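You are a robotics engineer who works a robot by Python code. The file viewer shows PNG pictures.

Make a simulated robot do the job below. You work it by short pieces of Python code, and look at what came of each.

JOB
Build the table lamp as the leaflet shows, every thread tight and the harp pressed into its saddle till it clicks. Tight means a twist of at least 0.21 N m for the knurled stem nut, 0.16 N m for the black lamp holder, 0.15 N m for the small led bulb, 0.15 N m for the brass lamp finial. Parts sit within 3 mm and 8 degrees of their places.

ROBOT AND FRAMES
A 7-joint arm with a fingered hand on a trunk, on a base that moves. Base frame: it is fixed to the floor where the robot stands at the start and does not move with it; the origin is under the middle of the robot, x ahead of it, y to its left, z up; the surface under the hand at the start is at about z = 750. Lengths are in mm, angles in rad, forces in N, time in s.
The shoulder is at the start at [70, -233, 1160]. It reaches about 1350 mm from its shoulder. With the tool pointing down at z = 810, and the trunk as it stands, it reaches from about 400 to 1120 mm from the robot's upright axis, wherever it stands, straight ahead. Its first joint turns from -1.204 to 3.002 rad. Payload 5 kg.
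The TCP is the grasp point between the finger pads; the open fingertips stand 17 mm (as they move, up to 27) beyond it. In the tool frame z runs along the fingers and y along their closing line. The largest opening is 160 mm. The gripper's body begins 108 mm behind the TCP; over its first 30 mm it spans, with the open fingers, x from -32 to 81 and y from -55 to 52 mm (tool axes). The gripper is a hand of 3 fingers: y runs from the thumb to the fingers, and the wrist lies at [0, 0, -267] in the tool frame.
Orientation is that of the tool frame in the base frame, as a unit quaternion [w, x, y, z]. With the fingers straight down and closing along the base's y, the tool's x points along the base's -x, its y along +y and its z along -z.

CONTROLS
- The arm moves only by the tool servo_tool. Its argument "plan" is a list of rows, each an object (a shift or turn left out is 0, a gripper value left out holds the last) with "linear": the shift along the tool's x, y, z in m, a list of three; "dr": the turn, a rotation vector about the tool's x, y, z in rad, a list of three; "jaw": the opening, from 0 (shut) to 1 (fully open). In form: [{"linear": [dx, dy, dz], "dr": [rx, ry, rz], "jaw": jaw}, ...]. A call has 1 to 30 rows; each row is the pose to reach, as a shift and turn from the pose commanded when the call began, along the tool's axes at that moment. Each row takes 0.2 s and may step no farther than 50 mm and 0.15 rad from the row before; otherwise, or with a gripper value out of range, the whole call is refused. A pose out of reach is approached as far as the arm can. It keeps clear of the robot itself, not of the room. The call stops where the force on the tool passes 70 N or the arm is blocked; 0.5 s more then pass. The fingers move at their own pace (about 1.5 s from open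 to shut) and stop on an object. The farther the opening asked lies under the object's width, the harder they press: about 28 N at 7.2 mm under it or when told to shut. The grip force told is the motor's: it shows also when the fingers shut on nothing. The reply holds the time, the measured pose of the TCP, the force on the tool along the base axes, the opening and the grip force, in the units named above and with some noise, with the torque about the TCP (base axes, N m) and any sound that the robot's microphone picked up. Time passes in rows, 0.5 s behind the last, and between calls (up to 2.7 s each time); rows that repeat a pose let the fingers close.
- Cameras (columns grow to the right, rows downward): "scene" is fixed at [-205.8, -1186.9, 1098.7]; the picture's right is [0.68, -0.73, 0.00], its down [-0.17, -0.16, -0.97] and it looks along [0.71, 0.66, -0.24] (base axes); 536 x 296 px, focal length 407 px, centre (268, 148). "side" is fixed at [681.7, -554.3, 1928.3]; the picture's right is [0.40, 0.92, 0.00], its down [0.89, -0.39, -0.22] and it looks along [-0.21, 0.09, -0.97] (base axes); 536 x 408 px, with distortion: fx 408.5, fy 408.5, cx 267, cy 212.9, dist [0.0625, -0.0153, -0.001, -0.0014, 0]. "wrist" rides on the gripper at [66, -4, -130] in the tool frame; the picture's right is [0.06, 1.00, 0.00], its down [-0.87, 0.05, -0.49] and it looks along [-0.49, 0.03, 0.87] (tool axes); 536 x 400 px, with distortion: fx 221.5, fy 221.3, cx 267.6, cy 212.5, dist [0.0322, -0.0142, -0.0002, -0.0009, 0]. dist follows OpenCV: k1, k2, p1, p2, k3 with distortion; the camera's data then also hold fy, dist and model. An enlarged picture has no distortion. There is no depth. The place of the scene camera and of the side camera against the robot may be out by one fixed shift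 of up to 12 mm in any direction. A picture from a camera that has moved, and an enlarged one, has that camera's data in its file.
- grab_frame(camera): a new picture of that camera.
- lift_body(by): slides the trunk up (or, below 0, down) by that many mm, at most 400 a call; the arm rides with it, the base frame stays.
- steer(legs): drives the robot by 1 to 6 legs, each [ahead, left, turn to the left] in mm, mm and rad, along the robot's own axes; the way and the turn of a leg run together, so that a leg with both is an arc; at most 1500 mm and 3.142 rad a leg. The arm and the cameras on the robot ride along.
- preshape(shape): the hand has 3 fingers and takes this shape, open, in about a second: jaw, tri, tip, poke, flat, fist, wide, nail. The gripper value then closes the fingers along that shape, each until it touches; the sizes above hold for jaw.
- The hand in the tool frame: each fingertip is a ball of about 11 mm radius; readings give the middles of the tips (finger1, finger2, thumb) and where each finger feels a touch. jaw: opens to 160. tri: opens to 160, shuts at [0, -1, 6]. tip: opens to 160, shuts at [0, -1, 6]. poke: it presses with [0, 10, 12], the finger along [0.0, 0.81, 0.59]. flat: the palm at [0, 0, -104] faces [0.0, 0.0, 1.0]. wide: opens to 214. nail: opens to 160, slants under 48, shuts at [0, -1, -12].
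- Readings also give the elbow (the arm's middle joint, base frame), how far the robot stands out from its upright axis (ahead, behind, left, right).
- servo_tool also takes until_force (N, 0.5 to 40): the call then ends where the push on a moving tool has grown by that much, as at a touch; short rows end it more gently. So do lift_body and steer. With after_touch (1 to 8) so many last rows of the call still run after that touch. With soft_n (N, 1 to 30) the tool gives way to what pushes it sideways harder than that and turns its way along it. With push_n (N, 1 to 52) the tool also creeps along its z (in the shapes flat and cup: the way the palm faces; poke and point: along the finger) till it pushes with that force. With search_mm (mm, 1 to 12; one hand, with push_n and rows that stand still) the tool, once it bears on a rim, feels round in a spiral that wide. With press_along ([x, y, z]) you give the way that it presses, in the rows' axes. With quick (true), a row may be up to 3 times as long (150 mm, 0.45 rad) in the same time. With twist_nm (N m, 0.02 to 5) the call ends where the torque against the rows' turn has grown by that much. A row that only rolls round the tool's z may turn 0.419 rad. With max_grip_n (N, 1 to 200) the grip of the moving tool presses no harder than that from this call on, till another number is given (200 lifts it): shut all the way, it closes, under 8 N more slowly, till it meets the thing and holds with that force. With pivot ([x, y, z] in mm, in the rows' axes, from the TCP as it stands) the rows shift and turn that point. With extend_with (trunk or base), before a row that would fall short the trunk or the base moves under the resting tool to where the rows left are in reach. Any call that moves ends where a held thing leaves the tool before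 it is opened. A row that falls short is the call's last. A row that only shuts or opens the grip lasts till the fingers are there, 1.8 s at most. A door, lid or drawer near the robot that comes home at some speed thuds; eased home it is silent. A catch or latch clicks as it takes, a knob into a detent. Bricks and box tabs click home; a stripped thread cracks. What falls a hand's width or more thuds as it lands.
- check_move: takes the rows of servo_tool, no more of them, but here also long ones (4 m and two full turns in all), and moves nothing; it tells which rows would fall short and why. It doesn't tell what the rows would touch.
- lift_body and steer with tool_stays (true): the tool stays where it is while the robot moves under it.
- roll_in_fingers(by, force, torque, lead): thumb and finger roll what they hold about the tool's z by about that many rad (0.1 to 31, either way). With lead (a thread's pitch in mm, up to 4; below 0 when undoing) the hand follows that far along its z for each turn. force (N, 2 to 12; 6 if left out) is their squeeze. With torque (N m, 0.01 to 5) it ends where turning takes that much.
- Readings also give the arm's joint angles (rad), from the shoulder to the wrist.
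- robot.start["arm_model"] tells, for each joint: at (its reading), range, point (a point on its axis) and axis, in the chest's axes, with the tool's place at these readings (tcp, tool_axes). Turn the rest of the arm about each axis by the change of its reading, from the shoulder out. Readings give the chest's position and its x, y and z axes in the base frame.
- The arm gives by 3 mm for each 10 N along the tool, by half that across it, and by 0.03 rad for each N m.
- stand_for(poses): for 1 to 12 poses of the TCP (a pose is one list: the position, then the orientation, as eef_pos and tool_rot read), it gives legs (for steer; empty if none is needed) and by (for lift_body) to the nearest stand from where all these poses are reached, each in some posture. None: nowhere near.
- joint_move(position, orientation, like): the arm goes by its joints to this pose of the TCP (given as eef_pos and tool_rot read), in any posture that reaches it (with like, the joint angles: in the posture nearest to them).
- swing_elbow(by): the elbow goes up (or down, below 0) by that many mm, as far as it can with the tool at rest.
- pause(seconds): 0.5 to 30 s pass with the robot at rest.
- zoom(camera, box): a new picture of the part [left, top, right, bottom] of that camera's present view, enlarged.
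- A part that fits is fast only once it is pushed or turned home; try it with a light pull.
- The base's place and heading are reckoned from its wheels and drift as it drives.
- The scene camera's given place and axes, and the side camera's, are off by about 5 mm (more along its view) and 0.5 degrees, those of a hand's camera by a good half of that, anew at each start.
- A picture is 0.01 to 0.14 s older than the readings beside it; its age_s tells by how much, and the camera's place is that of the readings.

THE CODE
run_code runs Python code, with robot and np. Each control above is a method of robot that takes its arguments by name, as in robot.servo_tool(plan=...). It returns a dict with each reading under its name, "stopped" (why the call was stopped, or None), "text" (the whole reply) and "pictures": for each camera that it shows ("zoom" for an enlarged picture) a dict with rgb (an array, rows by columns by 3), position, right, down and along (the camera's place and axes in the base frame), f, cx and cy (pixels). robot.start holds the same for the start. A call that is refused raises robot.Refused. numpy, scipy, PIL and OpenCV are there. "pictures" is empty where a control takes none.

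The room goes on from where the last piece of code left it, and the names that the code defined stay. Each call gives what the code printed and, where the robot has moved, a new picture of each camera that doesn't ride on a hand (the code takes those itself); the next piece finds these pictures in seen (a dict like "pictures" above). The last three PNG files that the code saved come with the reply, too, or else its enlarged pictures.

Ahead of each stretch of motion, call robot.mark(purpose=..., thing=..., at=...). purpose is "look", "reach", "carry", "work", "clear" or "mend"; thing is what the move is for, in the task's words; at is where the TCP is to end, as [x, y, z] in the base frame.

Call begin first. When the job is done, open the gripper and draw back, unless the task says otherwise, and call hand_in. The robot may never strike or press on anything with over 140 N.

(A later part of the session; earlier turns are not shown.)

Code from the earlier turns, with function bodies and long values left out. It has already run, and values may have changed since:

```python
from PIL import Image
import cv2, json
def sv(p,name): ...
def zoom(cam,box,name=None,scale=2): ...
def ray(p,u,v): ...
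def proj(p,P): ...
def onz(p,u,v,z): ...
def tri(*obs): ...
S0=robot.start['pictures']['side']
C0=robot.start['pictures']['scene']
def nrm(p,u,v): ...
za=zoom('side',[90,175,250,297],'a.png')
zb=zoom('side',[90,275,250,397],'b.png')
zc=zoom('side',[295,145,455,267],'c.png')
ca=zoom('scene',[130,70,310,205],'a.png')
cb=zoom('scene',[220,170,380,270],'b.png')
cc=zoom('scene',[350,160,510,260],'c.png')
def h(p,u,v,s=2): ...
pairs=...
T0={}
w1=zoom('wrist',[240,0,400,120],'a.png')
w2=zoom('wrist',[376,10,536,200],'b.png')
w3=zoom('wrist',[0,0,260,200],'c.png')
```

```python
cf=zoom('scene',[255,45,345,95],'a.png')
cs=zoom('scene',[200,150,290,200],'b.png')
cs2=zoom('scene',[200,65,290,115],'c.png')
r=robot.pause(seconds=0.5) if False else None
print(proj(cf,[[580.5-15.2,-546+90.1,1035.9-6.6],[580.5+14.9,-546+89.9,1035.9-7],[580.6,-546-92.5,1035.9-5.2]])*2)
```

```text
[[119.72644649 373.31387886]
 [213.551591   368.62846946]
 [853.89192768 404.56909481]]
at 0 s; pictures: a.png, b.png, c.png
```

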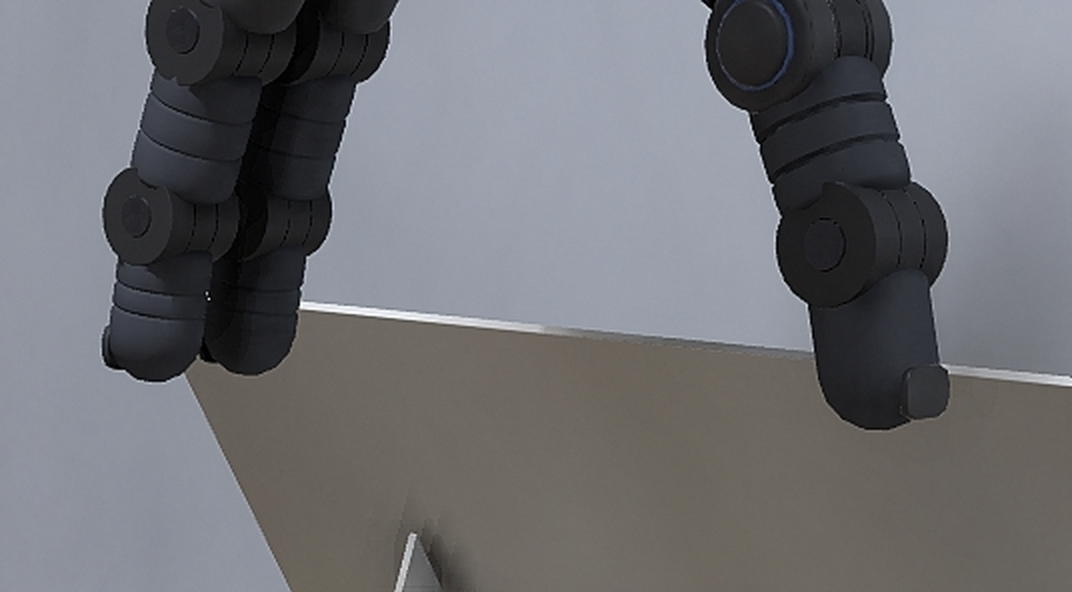

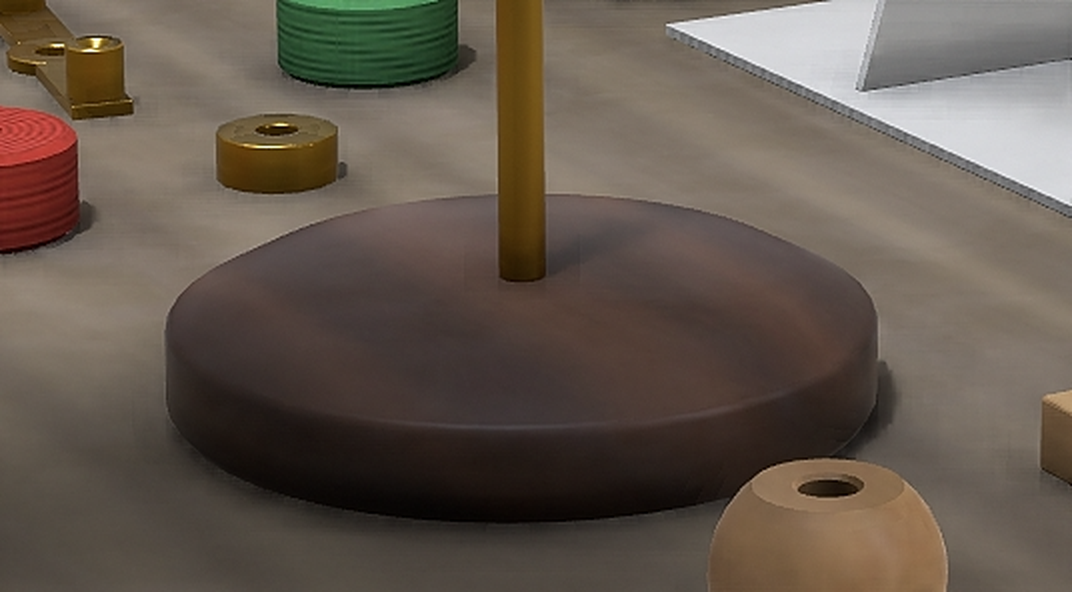

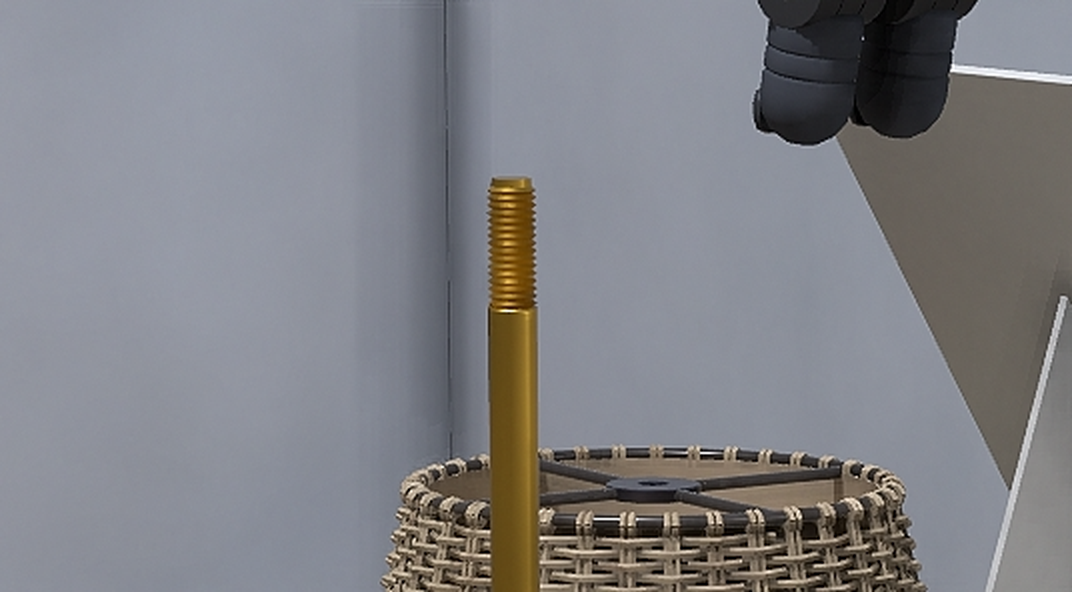

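```python
from scipy.optimize import least_squares
from scipy.spatial.transform import Rotation as Rot
def camname(p):
    pos=np.array(p['position'])
    if np.linalg.norm(pos-np.array(S0['position']))<1: return 'side'
    if np.linalg.norm(pos-np.array(C0['position']))<1: return 'scene'
    return 'wrist'
CAL={k:np.zeros(6) for k in('side','scene','wrist')}
def cor(p,cal=None):
    c=(cal or CAL)[camname(p)]
    R=np.stack([p['right'],p['down'],p['along']],1).astype(float)
    U,_,Vt=np.linalg.svd(R); R=U@Vt
    q={k:v for k,v in p.items()}
    R2=R@Rot.from_rotvec(c[3:]).as_matrix()
    q['position']=np.array(p['position'])+R@c[:3]; q['right'],q['down'],q['along']=R2.T
    return q
OBS=[]  # name, pic, u, v, sigma px
def ob(name,hv,s=1.0): OBS.append((name,hv[0],hv[1],hv[2],s))
for k,v in pairs.items():
    for o in v: ob(k,o,1.0 if k!='bulbc' else 2.5)
for k,o in dict(red=h(w2,604,161),nut=h(w2,452,407),green=h(w2,535,633),sad1=h(w2,651,439),sad2=h(w2,801,560),sp3=h(w2,859,695),stem0=h(w1,527,268),
   holder=h(w3,175,51),sleeve=h(w3,482,98),harp_tip=h(w3,165,384),harp_l1=h(w3,596,402),harp_l2=h(w3,578,618),sp1=h(w3,240,712),foot=h(w3,467,699)).items(): ob(k,o,1.0)
ob('stem0',h(cs,522,273)); ob('stem1',h(cs2,511,179))
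ob('lf1',h(w3,740,497)); ob('lf1',h(cb,789,123)); ob('lf1',h(za,776,771))
KNOWN={'f1':([580.5-15.2,-546+90.1,1035.9-6.6],0.7),'f2':([580.5+14.9,-546+89.9,1035.9-7],0.7),'th':([580.6,-546-92.5,1035.9-5.2],0.7)}
ob('f1',h(cf,155,333),1.5); ob('f2',h(cf,248,329),1.5); ob('th',h(cf,877,369),1.5)
PT={k:v.copy() for k,v in T0.items()}
PT.update(stem0=np.array([480,-470,790.]),stem1=np.array([480,-470,1020.]),lf1=np.array([600,-700,760.]))
EXTRA=[lambda P:(P['stem0'][:2]-P['stem1'][:2])/0.3,
       lambda P:np.array([P['sp1'][2]-P['sp2'][2],P['sp1'][2]-P['sp3'][2],P['sad1'][2]-P['sad2'][2],P['harp_l1'][2]-P['harp_l2'][2]])/0.3]
def BA(verbose=True):
    names=sorted(set(o[0] for o in OBS))
    for n in names:
        if n not in PT:
            PT[n]=np.array(KNOWN[n][0],float) if n in KNOWN else tri(*[(cor(o[1]),o[2],o[3]) for o in OBS if o[0]==n])[0]
    cams=['side','scene','wrist']
    x0=np.concatenate([CAL[c] for c in cams]+[PT[n] for n in names])
    pics={}
    for i,o in enumerate(OBS): pics.setdefault(id(o[1]),[o[1],[]])[1].append(i)
    def un(x):
        return {c:x[6*i:6*i+6] for i,c in enumerate(cams)},{n:x[18+3*i:21+3*i] for i,n in enumerate(names)}
    def res(x,full=False):
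        cal,P=un(x); ro=np.zeros((len(OBS),2))
        for p,idx in pics.values():
            uv=proj(cor(p,cal),[P[OBS[i][0]] for i in idx])
            ro[idx]=(uv-np.array([OBS[i][2:4] for i in idx]))/np.array([OBS[i][4] for i in idx])[:,None]
        if full: return ro
        r=[ro.ravel()]
        for c in cams:
            r.append(cal[c][:3]/(9 if c!='wrist' else 2.0)); r.append(cal[c][3:]/(0.007 if c!='wrist' else 0.004))
        for n in names:
            if n in KNOWN: r.append((P[n]-np.array(KNOWN[n][0]))/np.array(KNOWN[n][1]))
        for e in EXTRA: r.append(np.atleast_1d(e(P)))
        return np.concatenate(r)
    s=least_squares(res,x0,x_scale='jac',loss='soft_l1',f_scale=2.0)
    cal,P=un(s.x); CAL.update({k:v.copy() for k,v in cal.items()}); PT.update({k:v.copy() for k,v in P.items()})
    cov=np.linalg.inv(s.jac.T@s.jac); sd=np.sqrt(np.diag(cov))
    ro=res(s.x,True)
    if verbose:
        for i,c in enumerate(cams): print(c,CAL[c][:3].round(2),np.degrees(CAL[c][3:]).round(2),'sd',sd[6*i:6*i+3].round(1),np.degrees(sd[6*i+3:6*i+6]).round(2))
        for i,n in enumerate(names):
            if verbose is True or n in verbose: print(n,PT[n].round(1),sd[18+3*i:21+3*i].round(1))
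        print('rms',np.sqrt((ro**2).mean()).round(2),[(OBS[i][0],camname(OBS[i][1]),ro[i].round(1)) for i in range(len(OBS)) if np.abs(ro[i]).max()>2.2])
BA()
```

```text
side [-2.86  2.21 -0.82] [-0.1   0.05 -0.1 ] sd [5.1 5.5 5.2] [0.27 0.24 0.17]
scene [ 2.07  3.64 -3.29] [-0.32 -0.41 -0.41] sd [3.4 3.3 5.4] [0.17 0.18 0.11]
wrist [ 0.15  1.59 -7.09] [0.1  0.04 0.08] sd [1.5 1.7 1.4] [0.18 0.13 0.16]
ballL [ 439.8 -158.3  809.5] [2.3 3.4 2.1]
ballM [ 392.6 -627.9  796.2] [2.2 1.8 1.8]
ballS [577.7 -25.1 786. ] [2.7 4.1 2.4]
blue [ 310.3 -860.4  785.1] [2.7 2.3 2. ]
bulbc [ 360.7 -758.8  817.2] [2.9 2.4 2.3]
cap [ 308.  -629.7  778.2] [2.3 1.9 1.9]
f1 [ 565.6 -456.2 1029.2] [0.7 0.7 0.6]
f2 [ 595.6 -456.3 1028.8] [0.7 0.6 0.6]
finial [ 731.  -779.   797.6] [2.7 2.1 1.8]
foot [ 673.9 -830.7  777. ] [2.6 2.1 1.9]
green [ 607.2 -257.9  786.2] [2.4 2.9 2.1]
harp_l1 [ 542.8 -749.8  763.9] [2.2 1.8 1.8]
harp_l2 [ 634.9 -776.2  763.9] [2.4 1.9 1.8]
harp_tip [ 545.7 -914.7  775.8] [2.5 2.4 1.8]
holder [ 445.1 -847.3  799.2] [2.3 2.1 1.7]
lf1 [ 576.  -693.5  765.2] [2.2 1.7 1.9]
nut [ 524.1 -319.1  774.2] [2.1 2.5 2.1]
red [ 446.2 -302.4  786. ] [2.1 2.6 2. ]
sad1 [ 530.  -240.2  780. ] [2.2 2.9 1.9]
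sad2 [ 571.6 -154.1  780. ] [2.4 3.4 1.9]
sleeve [ 450.5 -754.4  793.6] [2.2 1.9 1.8]
sp1 [ 690.  -947.3  769.9] [2.7 2.6 1.8]
sp2 [488.8 -25.7 769.9] [2.5 4.1 1.8]
sp3 [629.9 -84.5 770. ] [2.6 3.8 1.8]
stem0 [ 452.7 -483.4  790.2] [1.9 1.8 1.7]
stem1 [ 452.6 -483.3 1019. ] [1.9 1.8 0.8]
th [ 580.2 -637.9 1030.4] [0.7 0.7 0.6]
washer [ 427.4 -919.1  769.9] [2.6 2.4 2. ]
rms 0.31 []
at 0 s; pictures: none, as the robot has not moved
```

```python
import inspect
def hc(p,u,v,s=2): return (cor(p),(u+0.5)/s-0.5,(v+0.5)/s-0.5)
def width(p,P,u1,u2,s=2):
    q=cor(p); d=(np.array(P)-q['position'])@q['along']
    uv=proj(q,P)[0]; x=(uv[0]-q['cx'])/q['f']
    return abs(u2-u1)/s/q['f']*d/np.sqrt(1+x*x)
for k,p,a,b in [('foot',cc,381,538),('sp1',cc,727,850),('washer',cc,336,438),('holder',cc,147,261),('holder',cc,131,266),('finial',cc,367,430),('blue',cb,677,855),('cap',cb,139,238),('ballM',cb,296,417),('bulbc',cb,518,662),('sleeve',cb,677,801),('red',ca,400,476),('nut',cs,216,339),('ballL',ca,258,342),('ballS',ca,338,379),('stem0',cs,165,879),('stem1',cs2,490,538)]:
    print(k,round(width(p,PT[k],a,b),1))
zl=zoom('side',[180,260,400,380],'a.png')
cl=zoom('scene',[250,55,420,200],'b.png')
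cfo=zoom('scene',[385,165,475,215],'c.png')
```

```text
foot 57.5
sp1 39.9
washer 28.4
holder 34.9
holder 41.3
finial 25.0
blue 48.1
cap 33.4
ballM 43.8
bulbc 45.0
sleeve 42.1
red 47.4
nut 29.8
ballL 55.5
ballS 31.6
stem0 149.7
stem1 9.5
at 0 s; pictures: a.png, b.png, c.png
```

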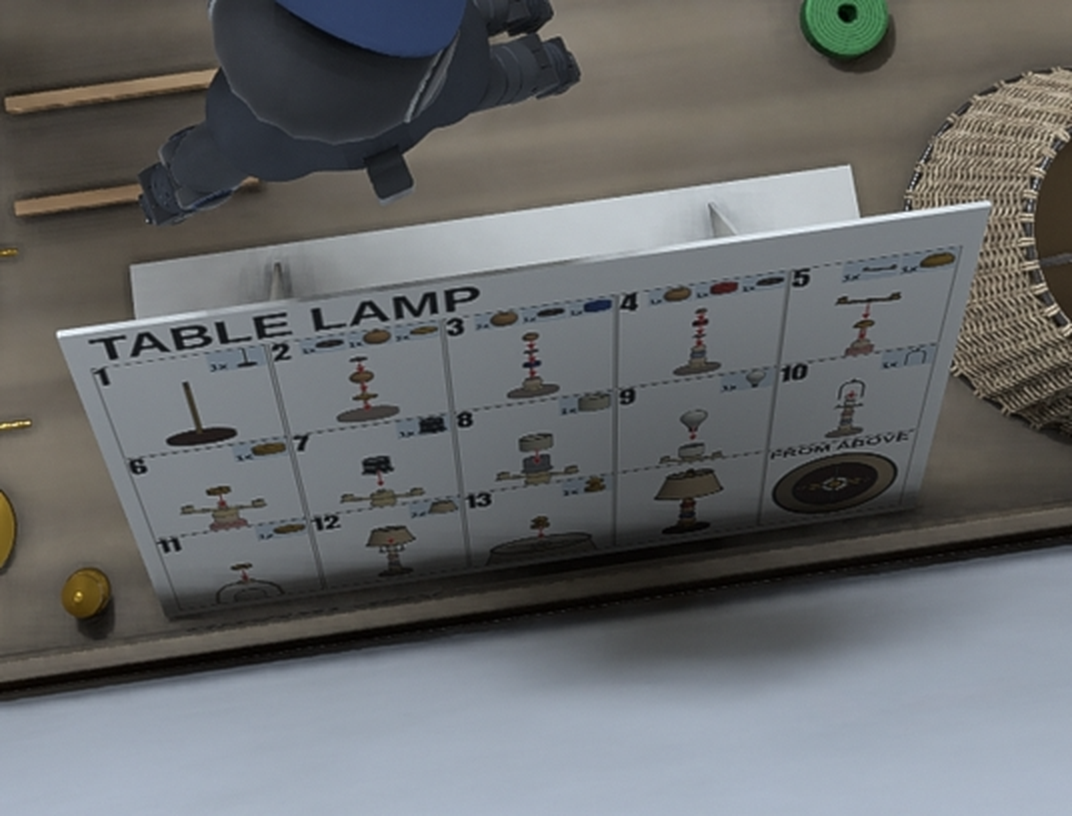

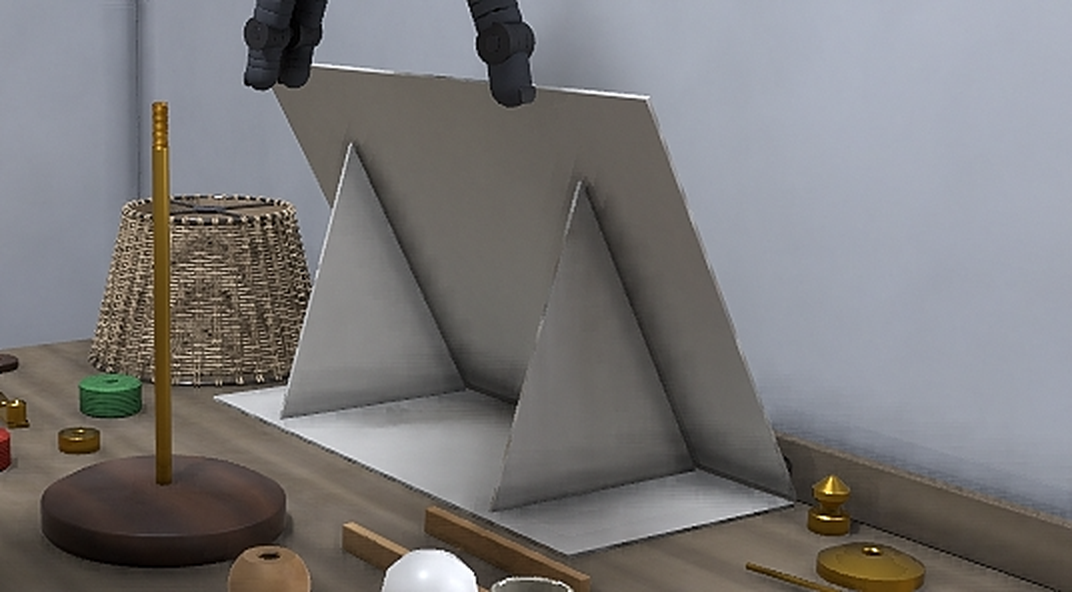

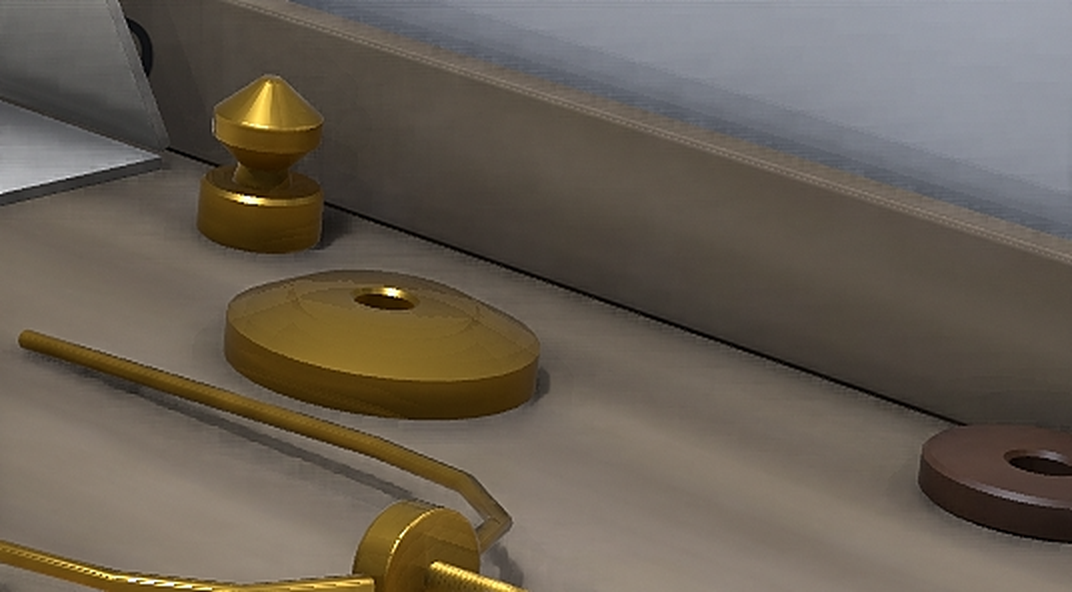

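```python
ob('lfTR',h(zl,58,333)); ob('lfTR',h(cl,650,98))
ob('lf2',h(zl,850,166)); ob('lf2',h(cl,214,397))
ob('lf1',h(zl,130,266)); ob('lf1',h(cl,571,552))
ob('finial',h(cfo,271,75)); ob('foot',h(cfo,387,298)); ob('harp_l2',h(cfo,21,339))
BA(['lfTR','lf1','lf2','foot','finial','sp1'])
zt=PT['lfTR'][2]
print('lfTL',onz(*hc(zl,990,203),zt))
ZT=762.5
for nm,a in dict(front_r=hc(za,52,135),front_l=hc(zc,808,60),back_r=hc(zb,103,722)).items(): print(nm,onz(*a,ZT).round(0))
print('rail bottom',onz(*hc(cfo,330,203),ZT).round(0),onz(*hc(cfo,960,423),ZT).round(0))
def circ(c,r,n=72):
    t=np.linspace(0,2*np.pi,n); return np.array(c)+r*np.stack([np.cos(t),np.sin(t),0*t],1)
def overlay(p,curves,name,scale=2,cal=True):
    q=cor(p) if cal else p
    im=cv2.resize(p['rgb'],None,fx=scale,fy=scale,interpolation=cv2.INTER_CUBIC).copy()
    cols=[(255,0,0),(0,255,0),(0,255,255),(255,0,255),(255,255,0),(255,255,255)]
    for i,c in enumerate(curves):
        uv=(proj(q,c)+0.5)*scale-0.5
        if len(uv)==1: cv2.drawMarker(im,tuple(int(round(a)) for a in uv[0]),cols[i%6],cv2.MARKER_CROSS,14,1)
        else:
            for a in uv:
                if np.abs(a).max()<1e4: cv2.circle(im,(int(round(a[0]*16)),int(round(a[1]*16))),12,cols[i%6],-1,cv2.LINE_AA,4)
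    Image.fromarray(im).save(name)
F=PT['foot']; s=PT['sp1']; fi=PT['finial']
overlay(cfo,[circ(F,6),circ(F-[0,0,7],29),circ(F-[0,0,14],29),circ(s,20),circ(s-[0,0,7],20),circ([fi[0],fi[1],F[2]-14],12.5)],'a.png')
```

```text
side [-5.92  7.07 -1.78] [ 0.12  0.2  -0.1 ] sd [4.9 5.  5.2] [0.25 0.24 0.18]
scene [ 2.61  4.41 -2.62] [-0.27 -0.44 -0.45] sd [3.4 3.2 5.4] [0.17 0.18 0.11]
wrist [-0.11  1.88 -7.06] [0.09 0.07 0.1 ] sd [1.6 1.8 1.4] [0.18 0.13 0.16]
finial [ 731.2 -778.9  797.7] [2.7 2.  1.7]
foot [ 674.3 -831.1  776.4] [2.6 2.1 1.8]
lf1 [ 576.4 -693.6  765.8] [2.3 1.8 1.9]
lf2 [ 687.6 -290.3  765.3] [2.7 2.9 2.5]
lfTR [ 615.5 -704.5 1025.7] [2.5 1.9 1.3]
sp1 [ 690.2 -947.   770.1] [2.8 2.6 1.8]
rms 0.38 []
lfTL [ 726.82537952 -300.9662251  1025.68891079]
front_r [ 193. -886.  762.]
front_l [446.  33. 762.]
back_r [  693. -1025.   762.]
rail bottom [ 762. -781.  762.] [ 722. -924.  762.]
at 0 s; pictures: a.png
```

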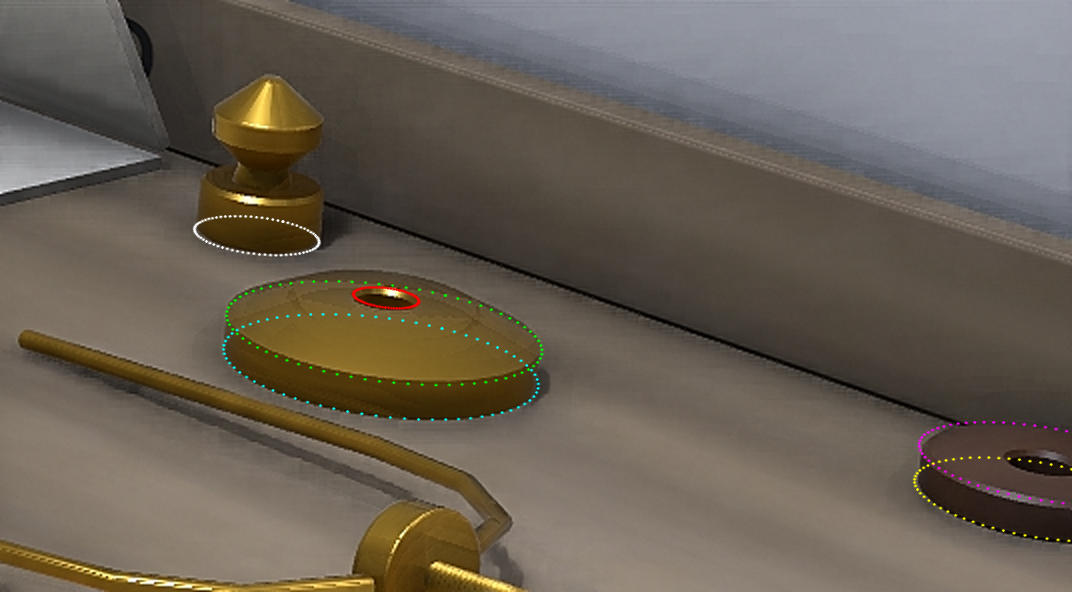

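```python
ST={}
LOG=[]
def upd(r,show=True):
    ST.update({k:v for k,v in r.items() if k not in('pictures',)})
    if show: print(r['text'] if show=='full' else brief(r))
    LOG.append({k:v for k,v in r.items() if k not in('pictures',)})
    return r
SKIP=('joint angles','chest','stands out','robot x','trunk travel','shape')
def brief(r):
    return ' | '.join(l for l in r['text'].split('\n') if l.strip() and not l.startswith(SKIP))
robot.mark(purpose='reach',thing='brass foot plate',at=[674,-831,780])
r=upd(robot.preshape(shape='nail'),'full')
g=robot.grab_frame(camera='wrist'); print(g.keys()); print(g['text'])
sv(g['pictures']['wrist'],'a.png')
cf2=zoom('scene',[245,5,365,95],'b.png')
zf2=zoom('side',[200,210,320,300],'c.png')
```

```text
clock: 0.9
eef_pos: [580.6, -546.1, 1035.5]
tool_rot: [-0.001, 0.0, 1.0, 0.001]
force: [-0.1, 0.6, 0.1]
wrist_torque: [0.01, 0.02, 0.0]
finger_gap: 160.0
gripper_force: 0.0
shape: nail
fingertips: [[15.2, 90.1, 6.6], [-14.9, 89.9, 7.0], [-0.1, -92.5, 5.2]]
joint angles: [-0.201, 2.19, 0.241, 2.037, -1.269, 0.527, 0.688]
elbow: [175.2, -683.6, 1478.6]
trunk travel left (down, up): [-550.0, 390.0]
robot x, y, heading: [-0.1, 0.2, 0.001]
stands out: [642.0, 280.0, 280.0, 795.0]
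chest position: [3.6, -5.8, 1159.1]
chest axes: [[1.0, 0.0, -0.0027], [0.0, 1.0, 0.0055], [0.0027, -0.0055, 1.0]]
dict_keys(['stopped', 'text', 'taken', 'pictures'])
taken
at 1 s; pictures: scene, side, a.png, b.png, c.png
```

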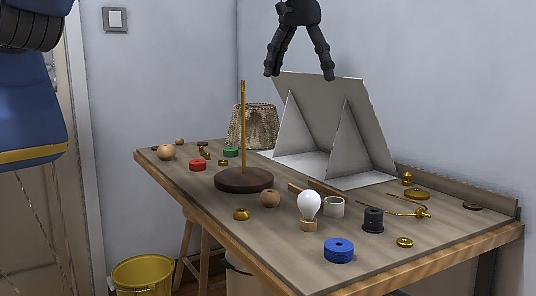

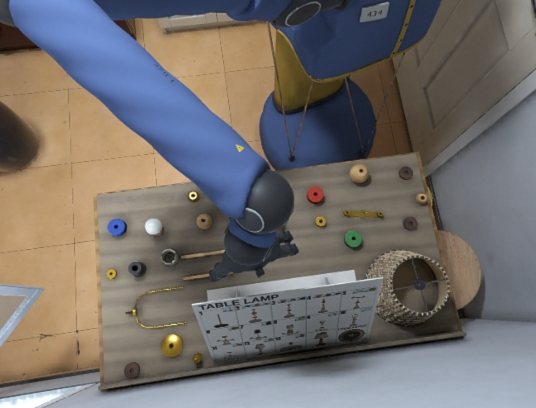

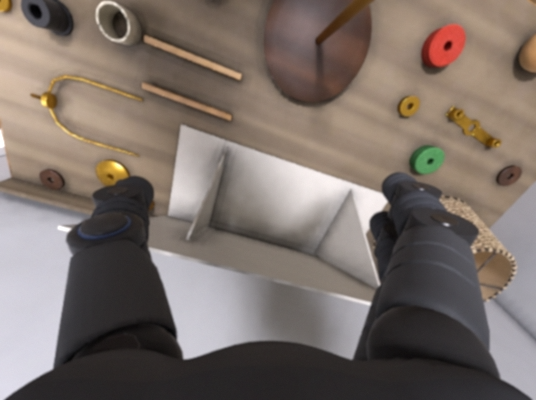

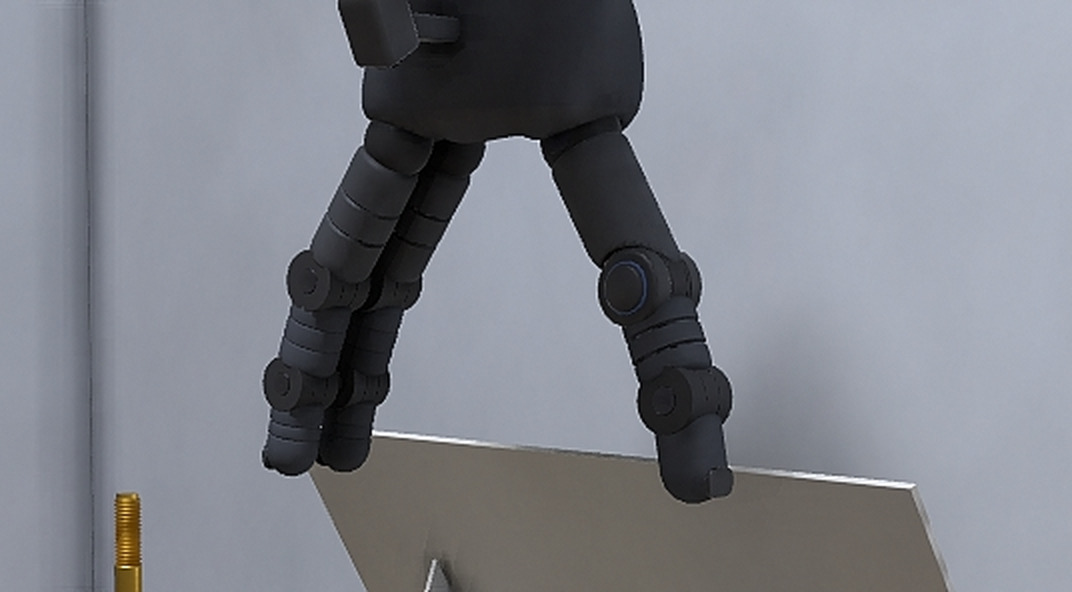

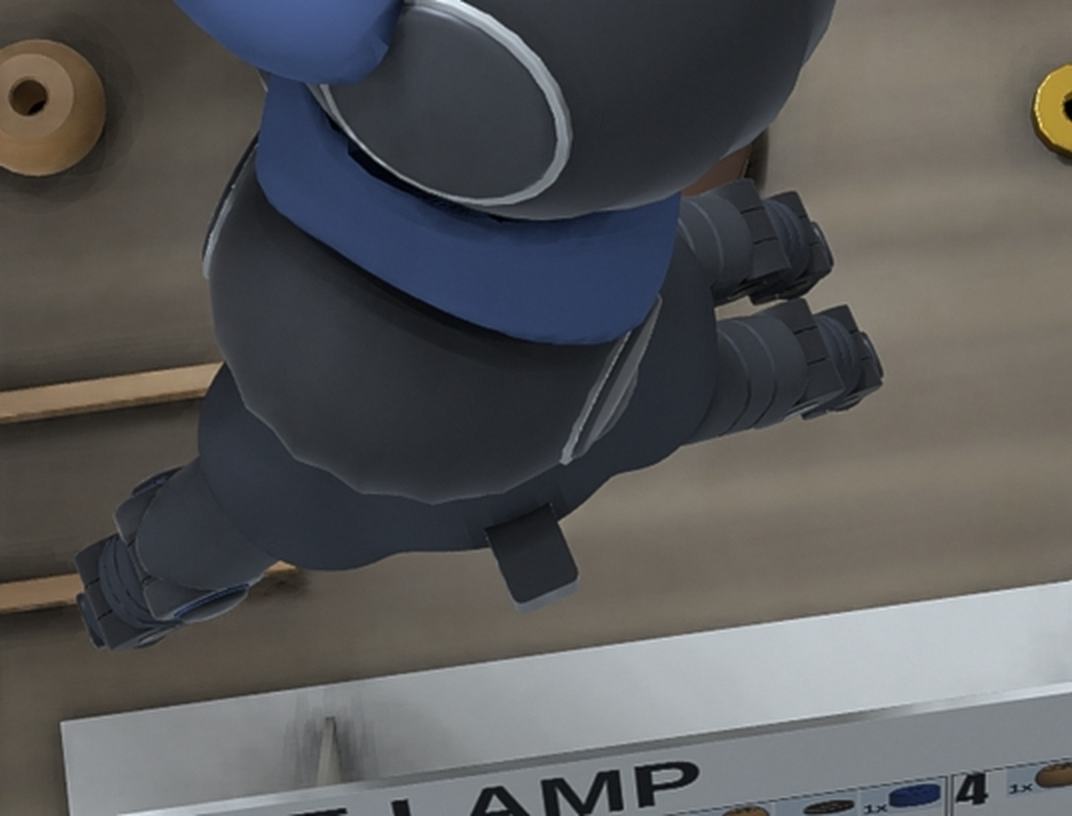

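```python
from scipy.spatial.transform import Slerp
def Rq(q): return Rot.from_quat([q[1],q[2],q[3],q[0]]).as_matrix()
def qR(R):
    q=Rot.from_matrix(R).as_quat(); return [float(q[3]),float(q[0]),float(q[1]),float(q[2])]
def ori(head,tilt=0):
    a=np.array([np.cos(np.radians(head)),np.sin(np.radians(head)),0]); dn=np.array([0,0,-1.]); t=np.radians(tilt)
    z=dn*np.cos(t)+a*np.sin(t); x=dn*np.sin(t)-a*np.cos(t)
    return np.stack([x,np.cross(z,x),z],1)
CMD={'p':np.array([580.5,-546.0,1035.9]),'R':ori(0),'jaw':1.0}
def meas(): return np.array(ST['eef_pos'],float),Rq(ST['tool_rot'])
def sync():
    CMD['p'],CMD['R']=meas()
def sample(wps,v=200,w=0.65,blend=40,start=None,ease=True):
    # wps: list of (pos, R or None, gap_mm or None); flowing path with rounded corners
    p0,R0,j0=start or (CMD['p'],CMD['R'],CMD['jaw'])
    P=[np.array(p0,float)];Rs=[R0];J=[j0]
    for wp in wps:
        wp=list(wp)+[None]*(3-len(wp))
        P.append(np.array(wp[0],float) if wp[0] is not None else P[-1]); Rs.append(wp[1] if wp[1] is not None else Rs[-1]); J.append(wp[2]/160 if wp[2] is not None else J[-1])
    T=[0]
    for i in range(1,len(P)):
        ang=np.linalg.norm(Rot.from_matrix(Rs[i-1].T@Rs[i]).as_rotvec())
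        T.append(T[-1]+max(np.linalg.norm(P[i]-P[i-1])/v,ang/w,1e-3))
    T=np.array(T); P=np.array(P); sl=Slerp(T,Rot.from_matrix(np.array(Rs)))
    def pos(t):
        for i in range(1,len(P)-1):
            b=min(blend/v,(T[i]-T[i-1])/2,(T[i+1]-T[i])/2)
            if b>1e-6 and abs(t-T[i])<b:
                A=P[i]+(P[i-1]-P[i])*b/(T[i]-T[i-1]); B=P[i]+(P[i+1]-P[i])*b/(T[i+1]-T[i]); u=(t-T[i]+b)/(2*b)
                return (1-u)**2*A+2*u*(1-u)*P[i]+u*u*B
        return np.array([np.interp(t,T,P[:,k]) for k in range(3)])
    n=int(np.ceil(T[-1]/0.2-1e-9))
    if ease and n>=2:
        n+=1; wt=np.ones(n); wt[0]=0.55; wt[-1]=0.45
    else: wt=np.ones(max(n,1))
    ts=np.minimum(np.cumsum(wt)/wt.sum()*T[-1],T[-1])
    return [(pos(t),sl(t).as_matrix(),float(np.interp(t,T,J))) for t in ts]
def torows(poses,jaw=True):
    p0,R0=CMD['p'],CMD['R']; rows=[]
    for p,R,j in poses:
        row={'linear':[float(a) for a in R0.T@(p-p0)/1000],'dr':[float(a) for a in Rot.from_matrix(R0.T@R).as_rotvec()]}
        if jaw and j is not None: row['jaw']=float(np.clip(j,0,1))
        rows.append(row)
    return rows
def run(poses,show=True,**kw):
    r=None
    for i in range(0,len(poses),30):
        ch=poses[i:i+30]
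        usej=any(j is not None and abs(j-CMD['jaw'])>1e-6 for _,_,j in ch)
        r=upd(robot.servo_tool(plan=torows(ch,usej),**kw),show)
        if usej: CMD['jaw']=ch[-1][2]
        pm,Rm=meas()
        if r['stopped'] or 'push_n' in kw or 'soft_n' in kw or np.linalg.norm(pm-ch[-1][0])>8:
            sync()
            if r['stopped']: return r
        else: CMD['p'],CMD['R']=ch[-1][0].copy(),ch[-1][1]
    return r
def go(wps,v=200,w=0.65,blend=40,hold=0,ease=True,show=True,**kw):
    ps=sample(wps,v,w,blend,ease=ease); ps+= [ps[-1]]*hold
    r=run(ps,show,**kw)
    if show: print('  err',(meas()[0]-ps[-1][0]).round(1),np.degrees(Rot.from_matrix(meas()[1]@ps[-1][1].T).as_rotvec()).round(2))
    return r
def chk(wps):
    p=CMD['p'];R=CMD['R'];ps=[]
    for wp in wps:
        p=np.array(wp[0],float); R=wp[1] if len(wp)>1 and wp[1] is not None else R; ps.append((p,R,None))
    print(robot.check_move(plan=torows(ps,False))['text'])
chk([([545,-730,1050],ori(-4,10)),([590,-825,930],ori(-8,24)),([674,-831,780],ori(-8,28)),([600,-800,950]),([470,-560,1060],ori(-25,28)),([453,-483,1040],ori(-30,28)),([453,-483,800])])
```

```text
Traceback (most recent call last):
  File "code12", line 69, in <module>
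    chk([([545,-730,1050],ori(-4,10)),([590,-825,930],ori(-8,24)),([674,-831,780],ori(-8,28)),([600,-800,950]),([470,-560,1060],ori(-25,28)),([453,-483,1040],ori(-30,28)),([453,-483,800])])
    ~~~^^^^^^^^^^^^^^^^^^^^^^^^^^^^^^^^^^^^^^^^^^^^^^^^^^^^^^^^^^^^^^^^^^^^^^^^^^^^^^^^^^^^^^^^^^^^^^^^^^^^^^^^^^^^^^^^^^^^^^^^^^^^^^^^^^^^^^^^^^^^^^^^^^^^^^^^^^^^^^^^^^^^^^^^^^^^^^^^^^^^^^
  File "code12", line 68, in chk
    print(robot.check_move(plan=torows(ps,False))['text'])
                                ~~~~~~^^^^^^^^^^
  File "code12", line 42, in torows
    row={'linear':[float(a) for a in R0.T@(p-p0)/1000],'dr':[float(a) for a in Rot.from_matrix(R0.T@R).as_rotvec()]}
                                                                                               ~~~~^~
ValueError: matmul: Input operand 1 does not have enough dimensions (has 0, gufunc core with signature (n?,k),(k,m?)->(n?,m?) requires 1)
at 1 s; pictures: none, as the robot has not moved
```

```python
chk([([545,-730,1050],ori(-4,10)),([590,-825,930],ori(-8,24)),([674,-831,780],ori(-8,28)),([600,-800,950],),([470,-560,1060],ori(-25,28)),([453,-483,1040],ori(-30,28)),([453,-483,800],)])
```

```text
would fall short: row 6, 7 (row 6: joint 4 at its end (1 is at the shoulder); short by 71.0 mm and 0.087 rad; the last pose is in reach with the trunk moved by 150.0 mm; with extend_with the robot looks for a place from which the rows are in reach)
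fingertips at the last pose, as now bent (base frame): [[487.0, -399.0, 788.0], [510.0, -413.0, 802.0], [407.0, -563.0, 797.0]]
at 1 s; pictures: scene, side
```

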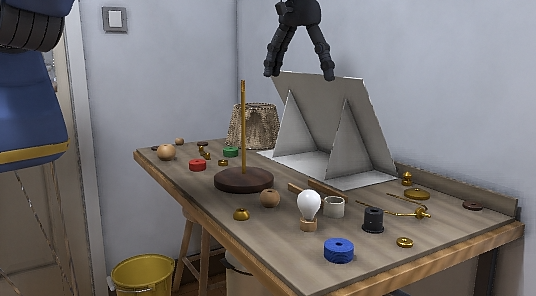

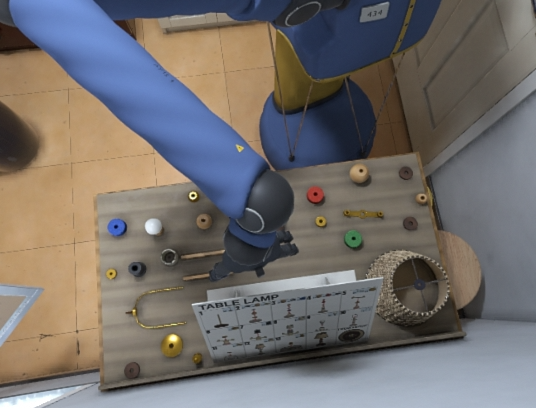

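```python
AM=robot.start['arm_model']
q0=np.array(AM['at']); QR=np.array(AM['range']); JP=np.array(AM['point']); JA=np.array(AM['axis']); JA=JA/np.linalg.norm(JA,axis=1)[:,None]
TA=np.array(AM['tool_axes']).T; U,_,Vt=np.linalg.svd(TA); TA=U@Vt
def rodr(a,t):
    K=np.array([[0,-a[2],a[1]],[a[2],0,-a[0]],[-a[1],a[0],0]]); return np.eye(3)+np.sin(t)*K+(1-np.cos(t))*K@K
def fk(q,chest):
    R=np.eye(3); t=np.array(chest,float); pts=[];axs=[]
    for i in range(7):
        pts.append(R@JP[i]+t); axs.append(R@JA[i])
        Ri=rodr(JA[i],q[i]-q0[i]); t=R@(JP[i]-Ri@JP[i])+t; R=R@Ri
    return R@np.array(AM['tcp'])+t,R@TA,np.array(pts),np.array(axs)
def ik(p,R,chest,qi,it=80,wn=0.15):
    q=np.array(qi,float); mid=QR.mean(1); hw=(QR[:,1]-QR[:,0])/2
    for k in range(it):
        pe,Re,pts,axs=fk(q,chest)
        e=np.concatenate([(p-pe)/400,Rot.from_matrix(R@Re.T).as_rotvec()])
        J=np.concatenate([np.cross(axs,pe-pts).T/400,axs.T])
        Jp=J.T@np.linalg.inv(J@J.T+1e-4*np.eye(6))
        g=-((q-mid)/hw)**7/hw*(wn if k<it-10 else 0)
        dq=Jp@e+(np.eye(7)-Jp@J)@g
        dq*=min(1,0.3/ (np.abs(dq).max()+1e-9)); q=np.clip(q+dq,QR[:,0],QR[:,1])
    pe,Re,pts,axs=fk(q,chest)
    return q,np.linalg.norm(pe-p)+400*np.linalg.norm(Rot.from_matrix(R@Re.T).as_rotvec()),pts
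CH=np.array([3.5,-5.7,1159.1])
def test(keys,chest):
    for nm,p,R in keys:
        q,e,pts=ik(np.array(p,float),R,chest,q0)
        m=np.minimum(q-QR[:,0],QR[:,1]-q)
        print(f'  {nm:10s} err {e:5.0f} margin {m.min():.2f} (j{m.argmin()+1})',q.round(2),'elbow',pts[3].round(0))
keys=[('foot',[674,-831,780],ori(-8,28)),('sp1',[690,-947,775],ori(-15,28)),('top-30',[453,-483,1050],ori(-30,28)),('top15',[453,-483,1050],ori(15,28)),('top45',[453,-483,1050],ori(45,28)),('low15',[453,-483,800],ori(15,28)),('low45',[453,-483,800],ori(45,28)),
('ballL',[440,-158,790],ori(0,28)),('ballLup',[440,-158,1000],ori(0,28)),('sp2',[489,-26,775],ori(0,28)),('blue',[310,-860,780],ori(0,28)),('ballM',[393,-628,780],ori(20,28)),('cap',[308,-630,775],ori(0,0)),('topV',[453,-483,1050],ori(0,0)),('fin',[453,-483,1230],ori(0,0))]
for d in ([0,0,0],[0,0,250],[-150,0,100],[-200,0,0]):
    print(d); test(keys,CH+d)
print(onz(cor(S0),190,30,0),onz(cor(S0),262,22,0),onz(cor(S0),30,140,0))
zr=zoom('side',[100,0,450,200],'a.png')
```

```text
[0, 0, 0]
  foot       err     0 margin 0.66 (j5) [ 0.16  1.68 -0.44  1.67 -0.81 -0.02  0.23] elbow [  97. -792. 1215.]
  sp1        err     0 margin 0.44 (j5) [ 0.2   1.49 -0.24  1.36 -1.02 -0.08  0.03] elbow [ 117. -792. 1121.]
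  top-30     err   118 margin 0.00 (j4) [ 0.3   2.25 -0.02  2.51 -1.11  0.08  1.61] elbow [   2. -667. 1512.]
  top15      err     8 margin 0.00 (j4) [ 0.77  2.1  -0.46  2.51 -0.99  0.28  0.59] elbow [ -94. -723. 1382.]
  top45      err     0 margin 0.13 (j4) [ 0.81  2.06 -0.55  2.39 -0.98  0.53 -0.01] elbow [ -85. -737. 1357.]
  low15      err     6 margin 0.00 (j4) [ 0.51  1.94 -0.95  2.51 -0.59 -0.29  0.3 ] elbow [   3. -766. 1328.]
  low45      err     0 margin 0.12 (j4) [ 0.49  1.96 -0.94  2.39 -0.56  0.07 -0.24] elbow [   3. -763. 1337.]
  ballL      err   399 margin 0.00 (j1) [-1.15  2.57  0.96  2.51 -1.47 -0.67  2.42] elbow [ 524. -512. 1342.]
  ballLup    err   316 margin 0.00 (j4) [-0.52  2.5   1.13  2.51 -1.12  0.06  2.11] elbow [ 318. -541. 1562.]
  sp2        err   477 margin 0.00 (j1) [-1.15  2.57  1.09  2.51 -1.47 -0.58  2.56] elbow [ 524. -509. 1347.]
  blue       err     0 margin 0.35 (j2) [ 0.88  2.21 -1.58  1.98 -0.4   0.22 -0.09] elbow [-166. -704. 1357.]
  ballM      err     0 margin 0.20 (j4) [ 0.75  2.11 -1.37  2.31 -0.43  0.03 -0.13] elbow [-102. -731. 1358.]
  cap        err     0 margin 0.15 (j4) [ 0.46  2.07 -0.99  2.36 -0.93  0.01  0.45] elbow [ -17. -740. 1388.]
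  topV       err     0 margin 0.17 (j4) [ 0.11  2.27  0.02  2.35 -1.13  0.58  0.88] elbow [  67. -662. 1526.]
  fin        err     0 margin 0.11 (j2) [ 0.21  2.46  0.11  2.14 -1.28  0.91  0.67] elbow [  14. -582. 1598.]
[0, 0, 250]
  foot       err     0 margin 0.66 (j5) [-0.06  1.21 -0.15  1.42 -0.8  -0.26 -0.19] elbow [  97. -757. 1209.]
  sp1        err     0 margin 0.64 (j5) [ 0.17  1.18 -0.27  1.11 -0.83 -0.19 -0.27] elbow [ 144. -749. 1201.]
  top-30     err   122 margin 0.00 (j4) [-0.39  2.05 -0.07  2.51 -0.95 -0.66  1.61] elbow [ 201. -731. 1637.]
  top15      err     6 margin 0.00 (j4) [ 0.51  1.94 -0.95  2.51 -0.59 -0.29  0.3 ] elbow [   3. -766. 1578.]
  top45      err     0 margin 0.12 (j4) [ 0.49  1.96 -0.94  2.39 -0.56  0.07 -0.24] elbow [   3. -763. 1587.]
  low15      err     0 margin 0.27 (j4) [-0.19  1.61 -0.76  2.24 -0.17 -0.51 -0.1 ] elbow [  96. -795. 1403.]
  low45      err     0 margin 0.37 (j4) [-0.01  1.62 -0.87  2.14 -0.31 -0.15 -0.52] elbow [  95. -795. 1415.]
  ballL      err   610 margin 0.00 (j1) [-1.15  2.57  0.23  2.51  0.84 -1.51  0.28] elbow [ 520. -530. 1574.]
  ballLup    err   447 margin 0.00 (j1) [-1.15  2.57  0.85  2.51 -1.47 -0.81  2.48] elbow [ 525. -514. 1589.]
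  sp2        err   873 margin 0.00 (j1) [-1.15  2.57  0.27  2.51 -1.47 -1.17  3.  ] elbow [ 520. -529. 1574.]
  blue       err     0 margin 0.75 (j2) [ 0.42  1.82 -1.71  1.75  0.21  0.07 -0.02] elbow [  25. -786. 1503.]
  ballM      err     0 margin 0.46 (j4) [ 0.18  1.75 -1.33  2.05  0.05 -0.15 -0.28] elbow [  68. -792. 1476.]
  cap        err     0 margin 0.40 (j4) [ 0.01  1.72 -0.96  2.11 -0.65 -0.29  0.32] elbow [  92. -792. 1467.]
  topV       err     0 margin 0.13 (j4) [-0.35  2.05 -0.    2.39 -0.98  0.05  0.92] elbow [ 196. -729. 1646.]
  fin        err     0 margin 0.13 (j4) [ 0.02  2.21 -0.01  2.39 -1.08  0.43  0.91] elbow [ 100. -683. 1747.]
[-150, 0, 100]
  foot       err     0 margin 0.10 (j1) [-1.05  2.13  0.13  1.34 -0.2   0.19  0.64] elbow [ 200. -706. 1383.]
  sp1        err    75 margin 0.00 (j1) [-1.15  2.19  0.06  1.05 -0.04  0.36  0.84] elbow [ 236. -688. 1364.]
  top-30     err     0 margin 0.12 (j4) [-0.33  2.19  0.26  2.39 -1.06 -0.19  1.61] elbow [  61. -683. 1568.]
  top15      err     0 margin 0.20 (j4) [ 0.08  1.9  -0.06  2.31 -0.93  0.01  0.54] elbow [ -56. -764. 1446.]
  top45      err     0 margin 0.33 (j4) [ 0.12  1.86 -0.11  2.18 -0.91  0.3  -0.05] elbow [ -61. -772. 1422.]
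  low15      err     0 margin 0.30 (j4) [-0.63  1.81  0.08  2.22 -0.53 -0.34  0.3 ] elbow [  30. -777. 1351.]
  low45      err     0 margin 0.42 (j4) [-0.59  1.78  0.07  2.09 -0.55  0.02 -0.24] elbow [  18. -781. 1343.]
  ballL      err   148 margin 0.00 (j1) [-1.15  2.57  0.72  2.4  -0.94 -0.76  1.75] elbow [ 374. -517. 1435.]
  ballLup    err    14 margin 0.00 (j4) [-0.91  2.55  0.97  2.51 -1.14 -0.32  1.82] elbow [ 316. -518. 1542.]
  sp2        err   378 margin 0.00 (j1) [-1.15  2.57  0.91  2.28 -1.11 -0.68  1.95] elbow [ 375. -512. 1441.]
  blue       err     0 margin 0.65 (j2) [ 0.51  1.91 -1.33  1.82 -0.25  0.11  0.06] elbow [-148. -773. 1402.]
  ballM      err     0 margin 0.44 (j4) [ 0.23  1.81 -0.89  2.07 -0.4  -0.06 -0.05] elbow [ -80. -785. 1369.]
  cap        err     0 margin 0.42 (j4) [-0.3   1.83 -0.27  2.09 -0.95 -0.04  0.51] elbow [  -6. -777. 1383.]
  topV       err     0 margin 0.33 (j2) [-0.41  2.23  0.29  2.1  -1.07  0.42  0.87] elbow [  94. -667. 1575.]
  fin        err     0 margin 0.19 (j2) [-0.19  2.38  0.28  1.98 -1.19  0.72  0.75] elbow [  33. -612. 1662.]
[-200, 0, 0]
  foot       err     0 margin 0.20 (j1) [-0.96  2.15  0.2   1.29 -0.36  0.29  0.6 ] elbow [ 149. -697. 1316.]
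  sp1        err     0 margin 0.03 (j1) [-1.13  2.21  0.16  0.97 -0.23  0.47  0.75] elbow [ 192. -680. 1276.]
  top-30     err     0 margin 0.26 (j4) [-0.26  2.26  0.35  2.25 -1.11  0.02  1.54] elbow [  -2. -658. 1508.]
  top15      err     0 margin 0.33 (j4) [-0.04  2.02  0.17  2.19 -0.95  0.2   0.59] elbow [ -84. -734. 1412.]
  top45      err     0 margin 0.46 (j4) [-0.05  1.98  0.15  2.06 -0.91  0.47  0.  ] elbow [ -81. -744. 1392.]
  low15      err     0 margin 0.32 (j4) [-0.5   1.88  0.16  2.2  -0.68 -0.19  0.43] elbow [ -12. -765. 1303.]
  low45      err     0 margin 0.44 (j4) [-0.48  1.86  0.14  2.07 -0.65  0.15 -0.13] elbow [ -20. -769. 1294.]
  ballL      err     2 margin 0.00 (j2) [-1.13  2.57  0.88  2.38 -1.05 -0.52  1.68] elbow [ 321. -513. 1349.]
  ballLup    err     0 margin 0.07 (j2) [-0.76  2.5   1.02  2.41 -1.14 -0.08  1.67] elbow [ 207. -542. 1489.]
  sp2        err   247 margin 0.00 (j1) [-1.15  2.57  1.05  2.22 -1.17 -0.48  1.81] elbow [ 324. -510. 1346.]
  blue       err     0 margin 0.62 (j2) [ 0.59  1.95 -1.15  1.82 -0.5   0.16  0.09] elbow [-216. -766. 1318.]
  ballM      err     0 margin 0.45 (j4) [ 0.29  1.83 -0.7   2.07 -0.62  0.02  0.04] elbow [-136. -781. 1287.]
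  cap        err     0 margin 0.44 (j4) [-0.29  2.   -0.18  2.08 -0.95  0.15  0.57] elbow [ -29. -744. 1373.]
  topV       err     0 margin 0.23 (j2) [-0.38  2.33  0.35  1.94 -1.14  0.59  0.79] elbow [  51. -627. 1519.]
  fin        err     0 margin 0.05 (j2) [-0.23  2.51  0.32  1.75 -1.29  0.88  0.59] elbow [  10. -552. 1603.]
[-802.20934774 -359.06338956    0.        ] [-698.38236236   12.91825941    0.        ] [ -523.06362972 -1305.588288       0.        ]
at 1 s; pictures: a.png
```

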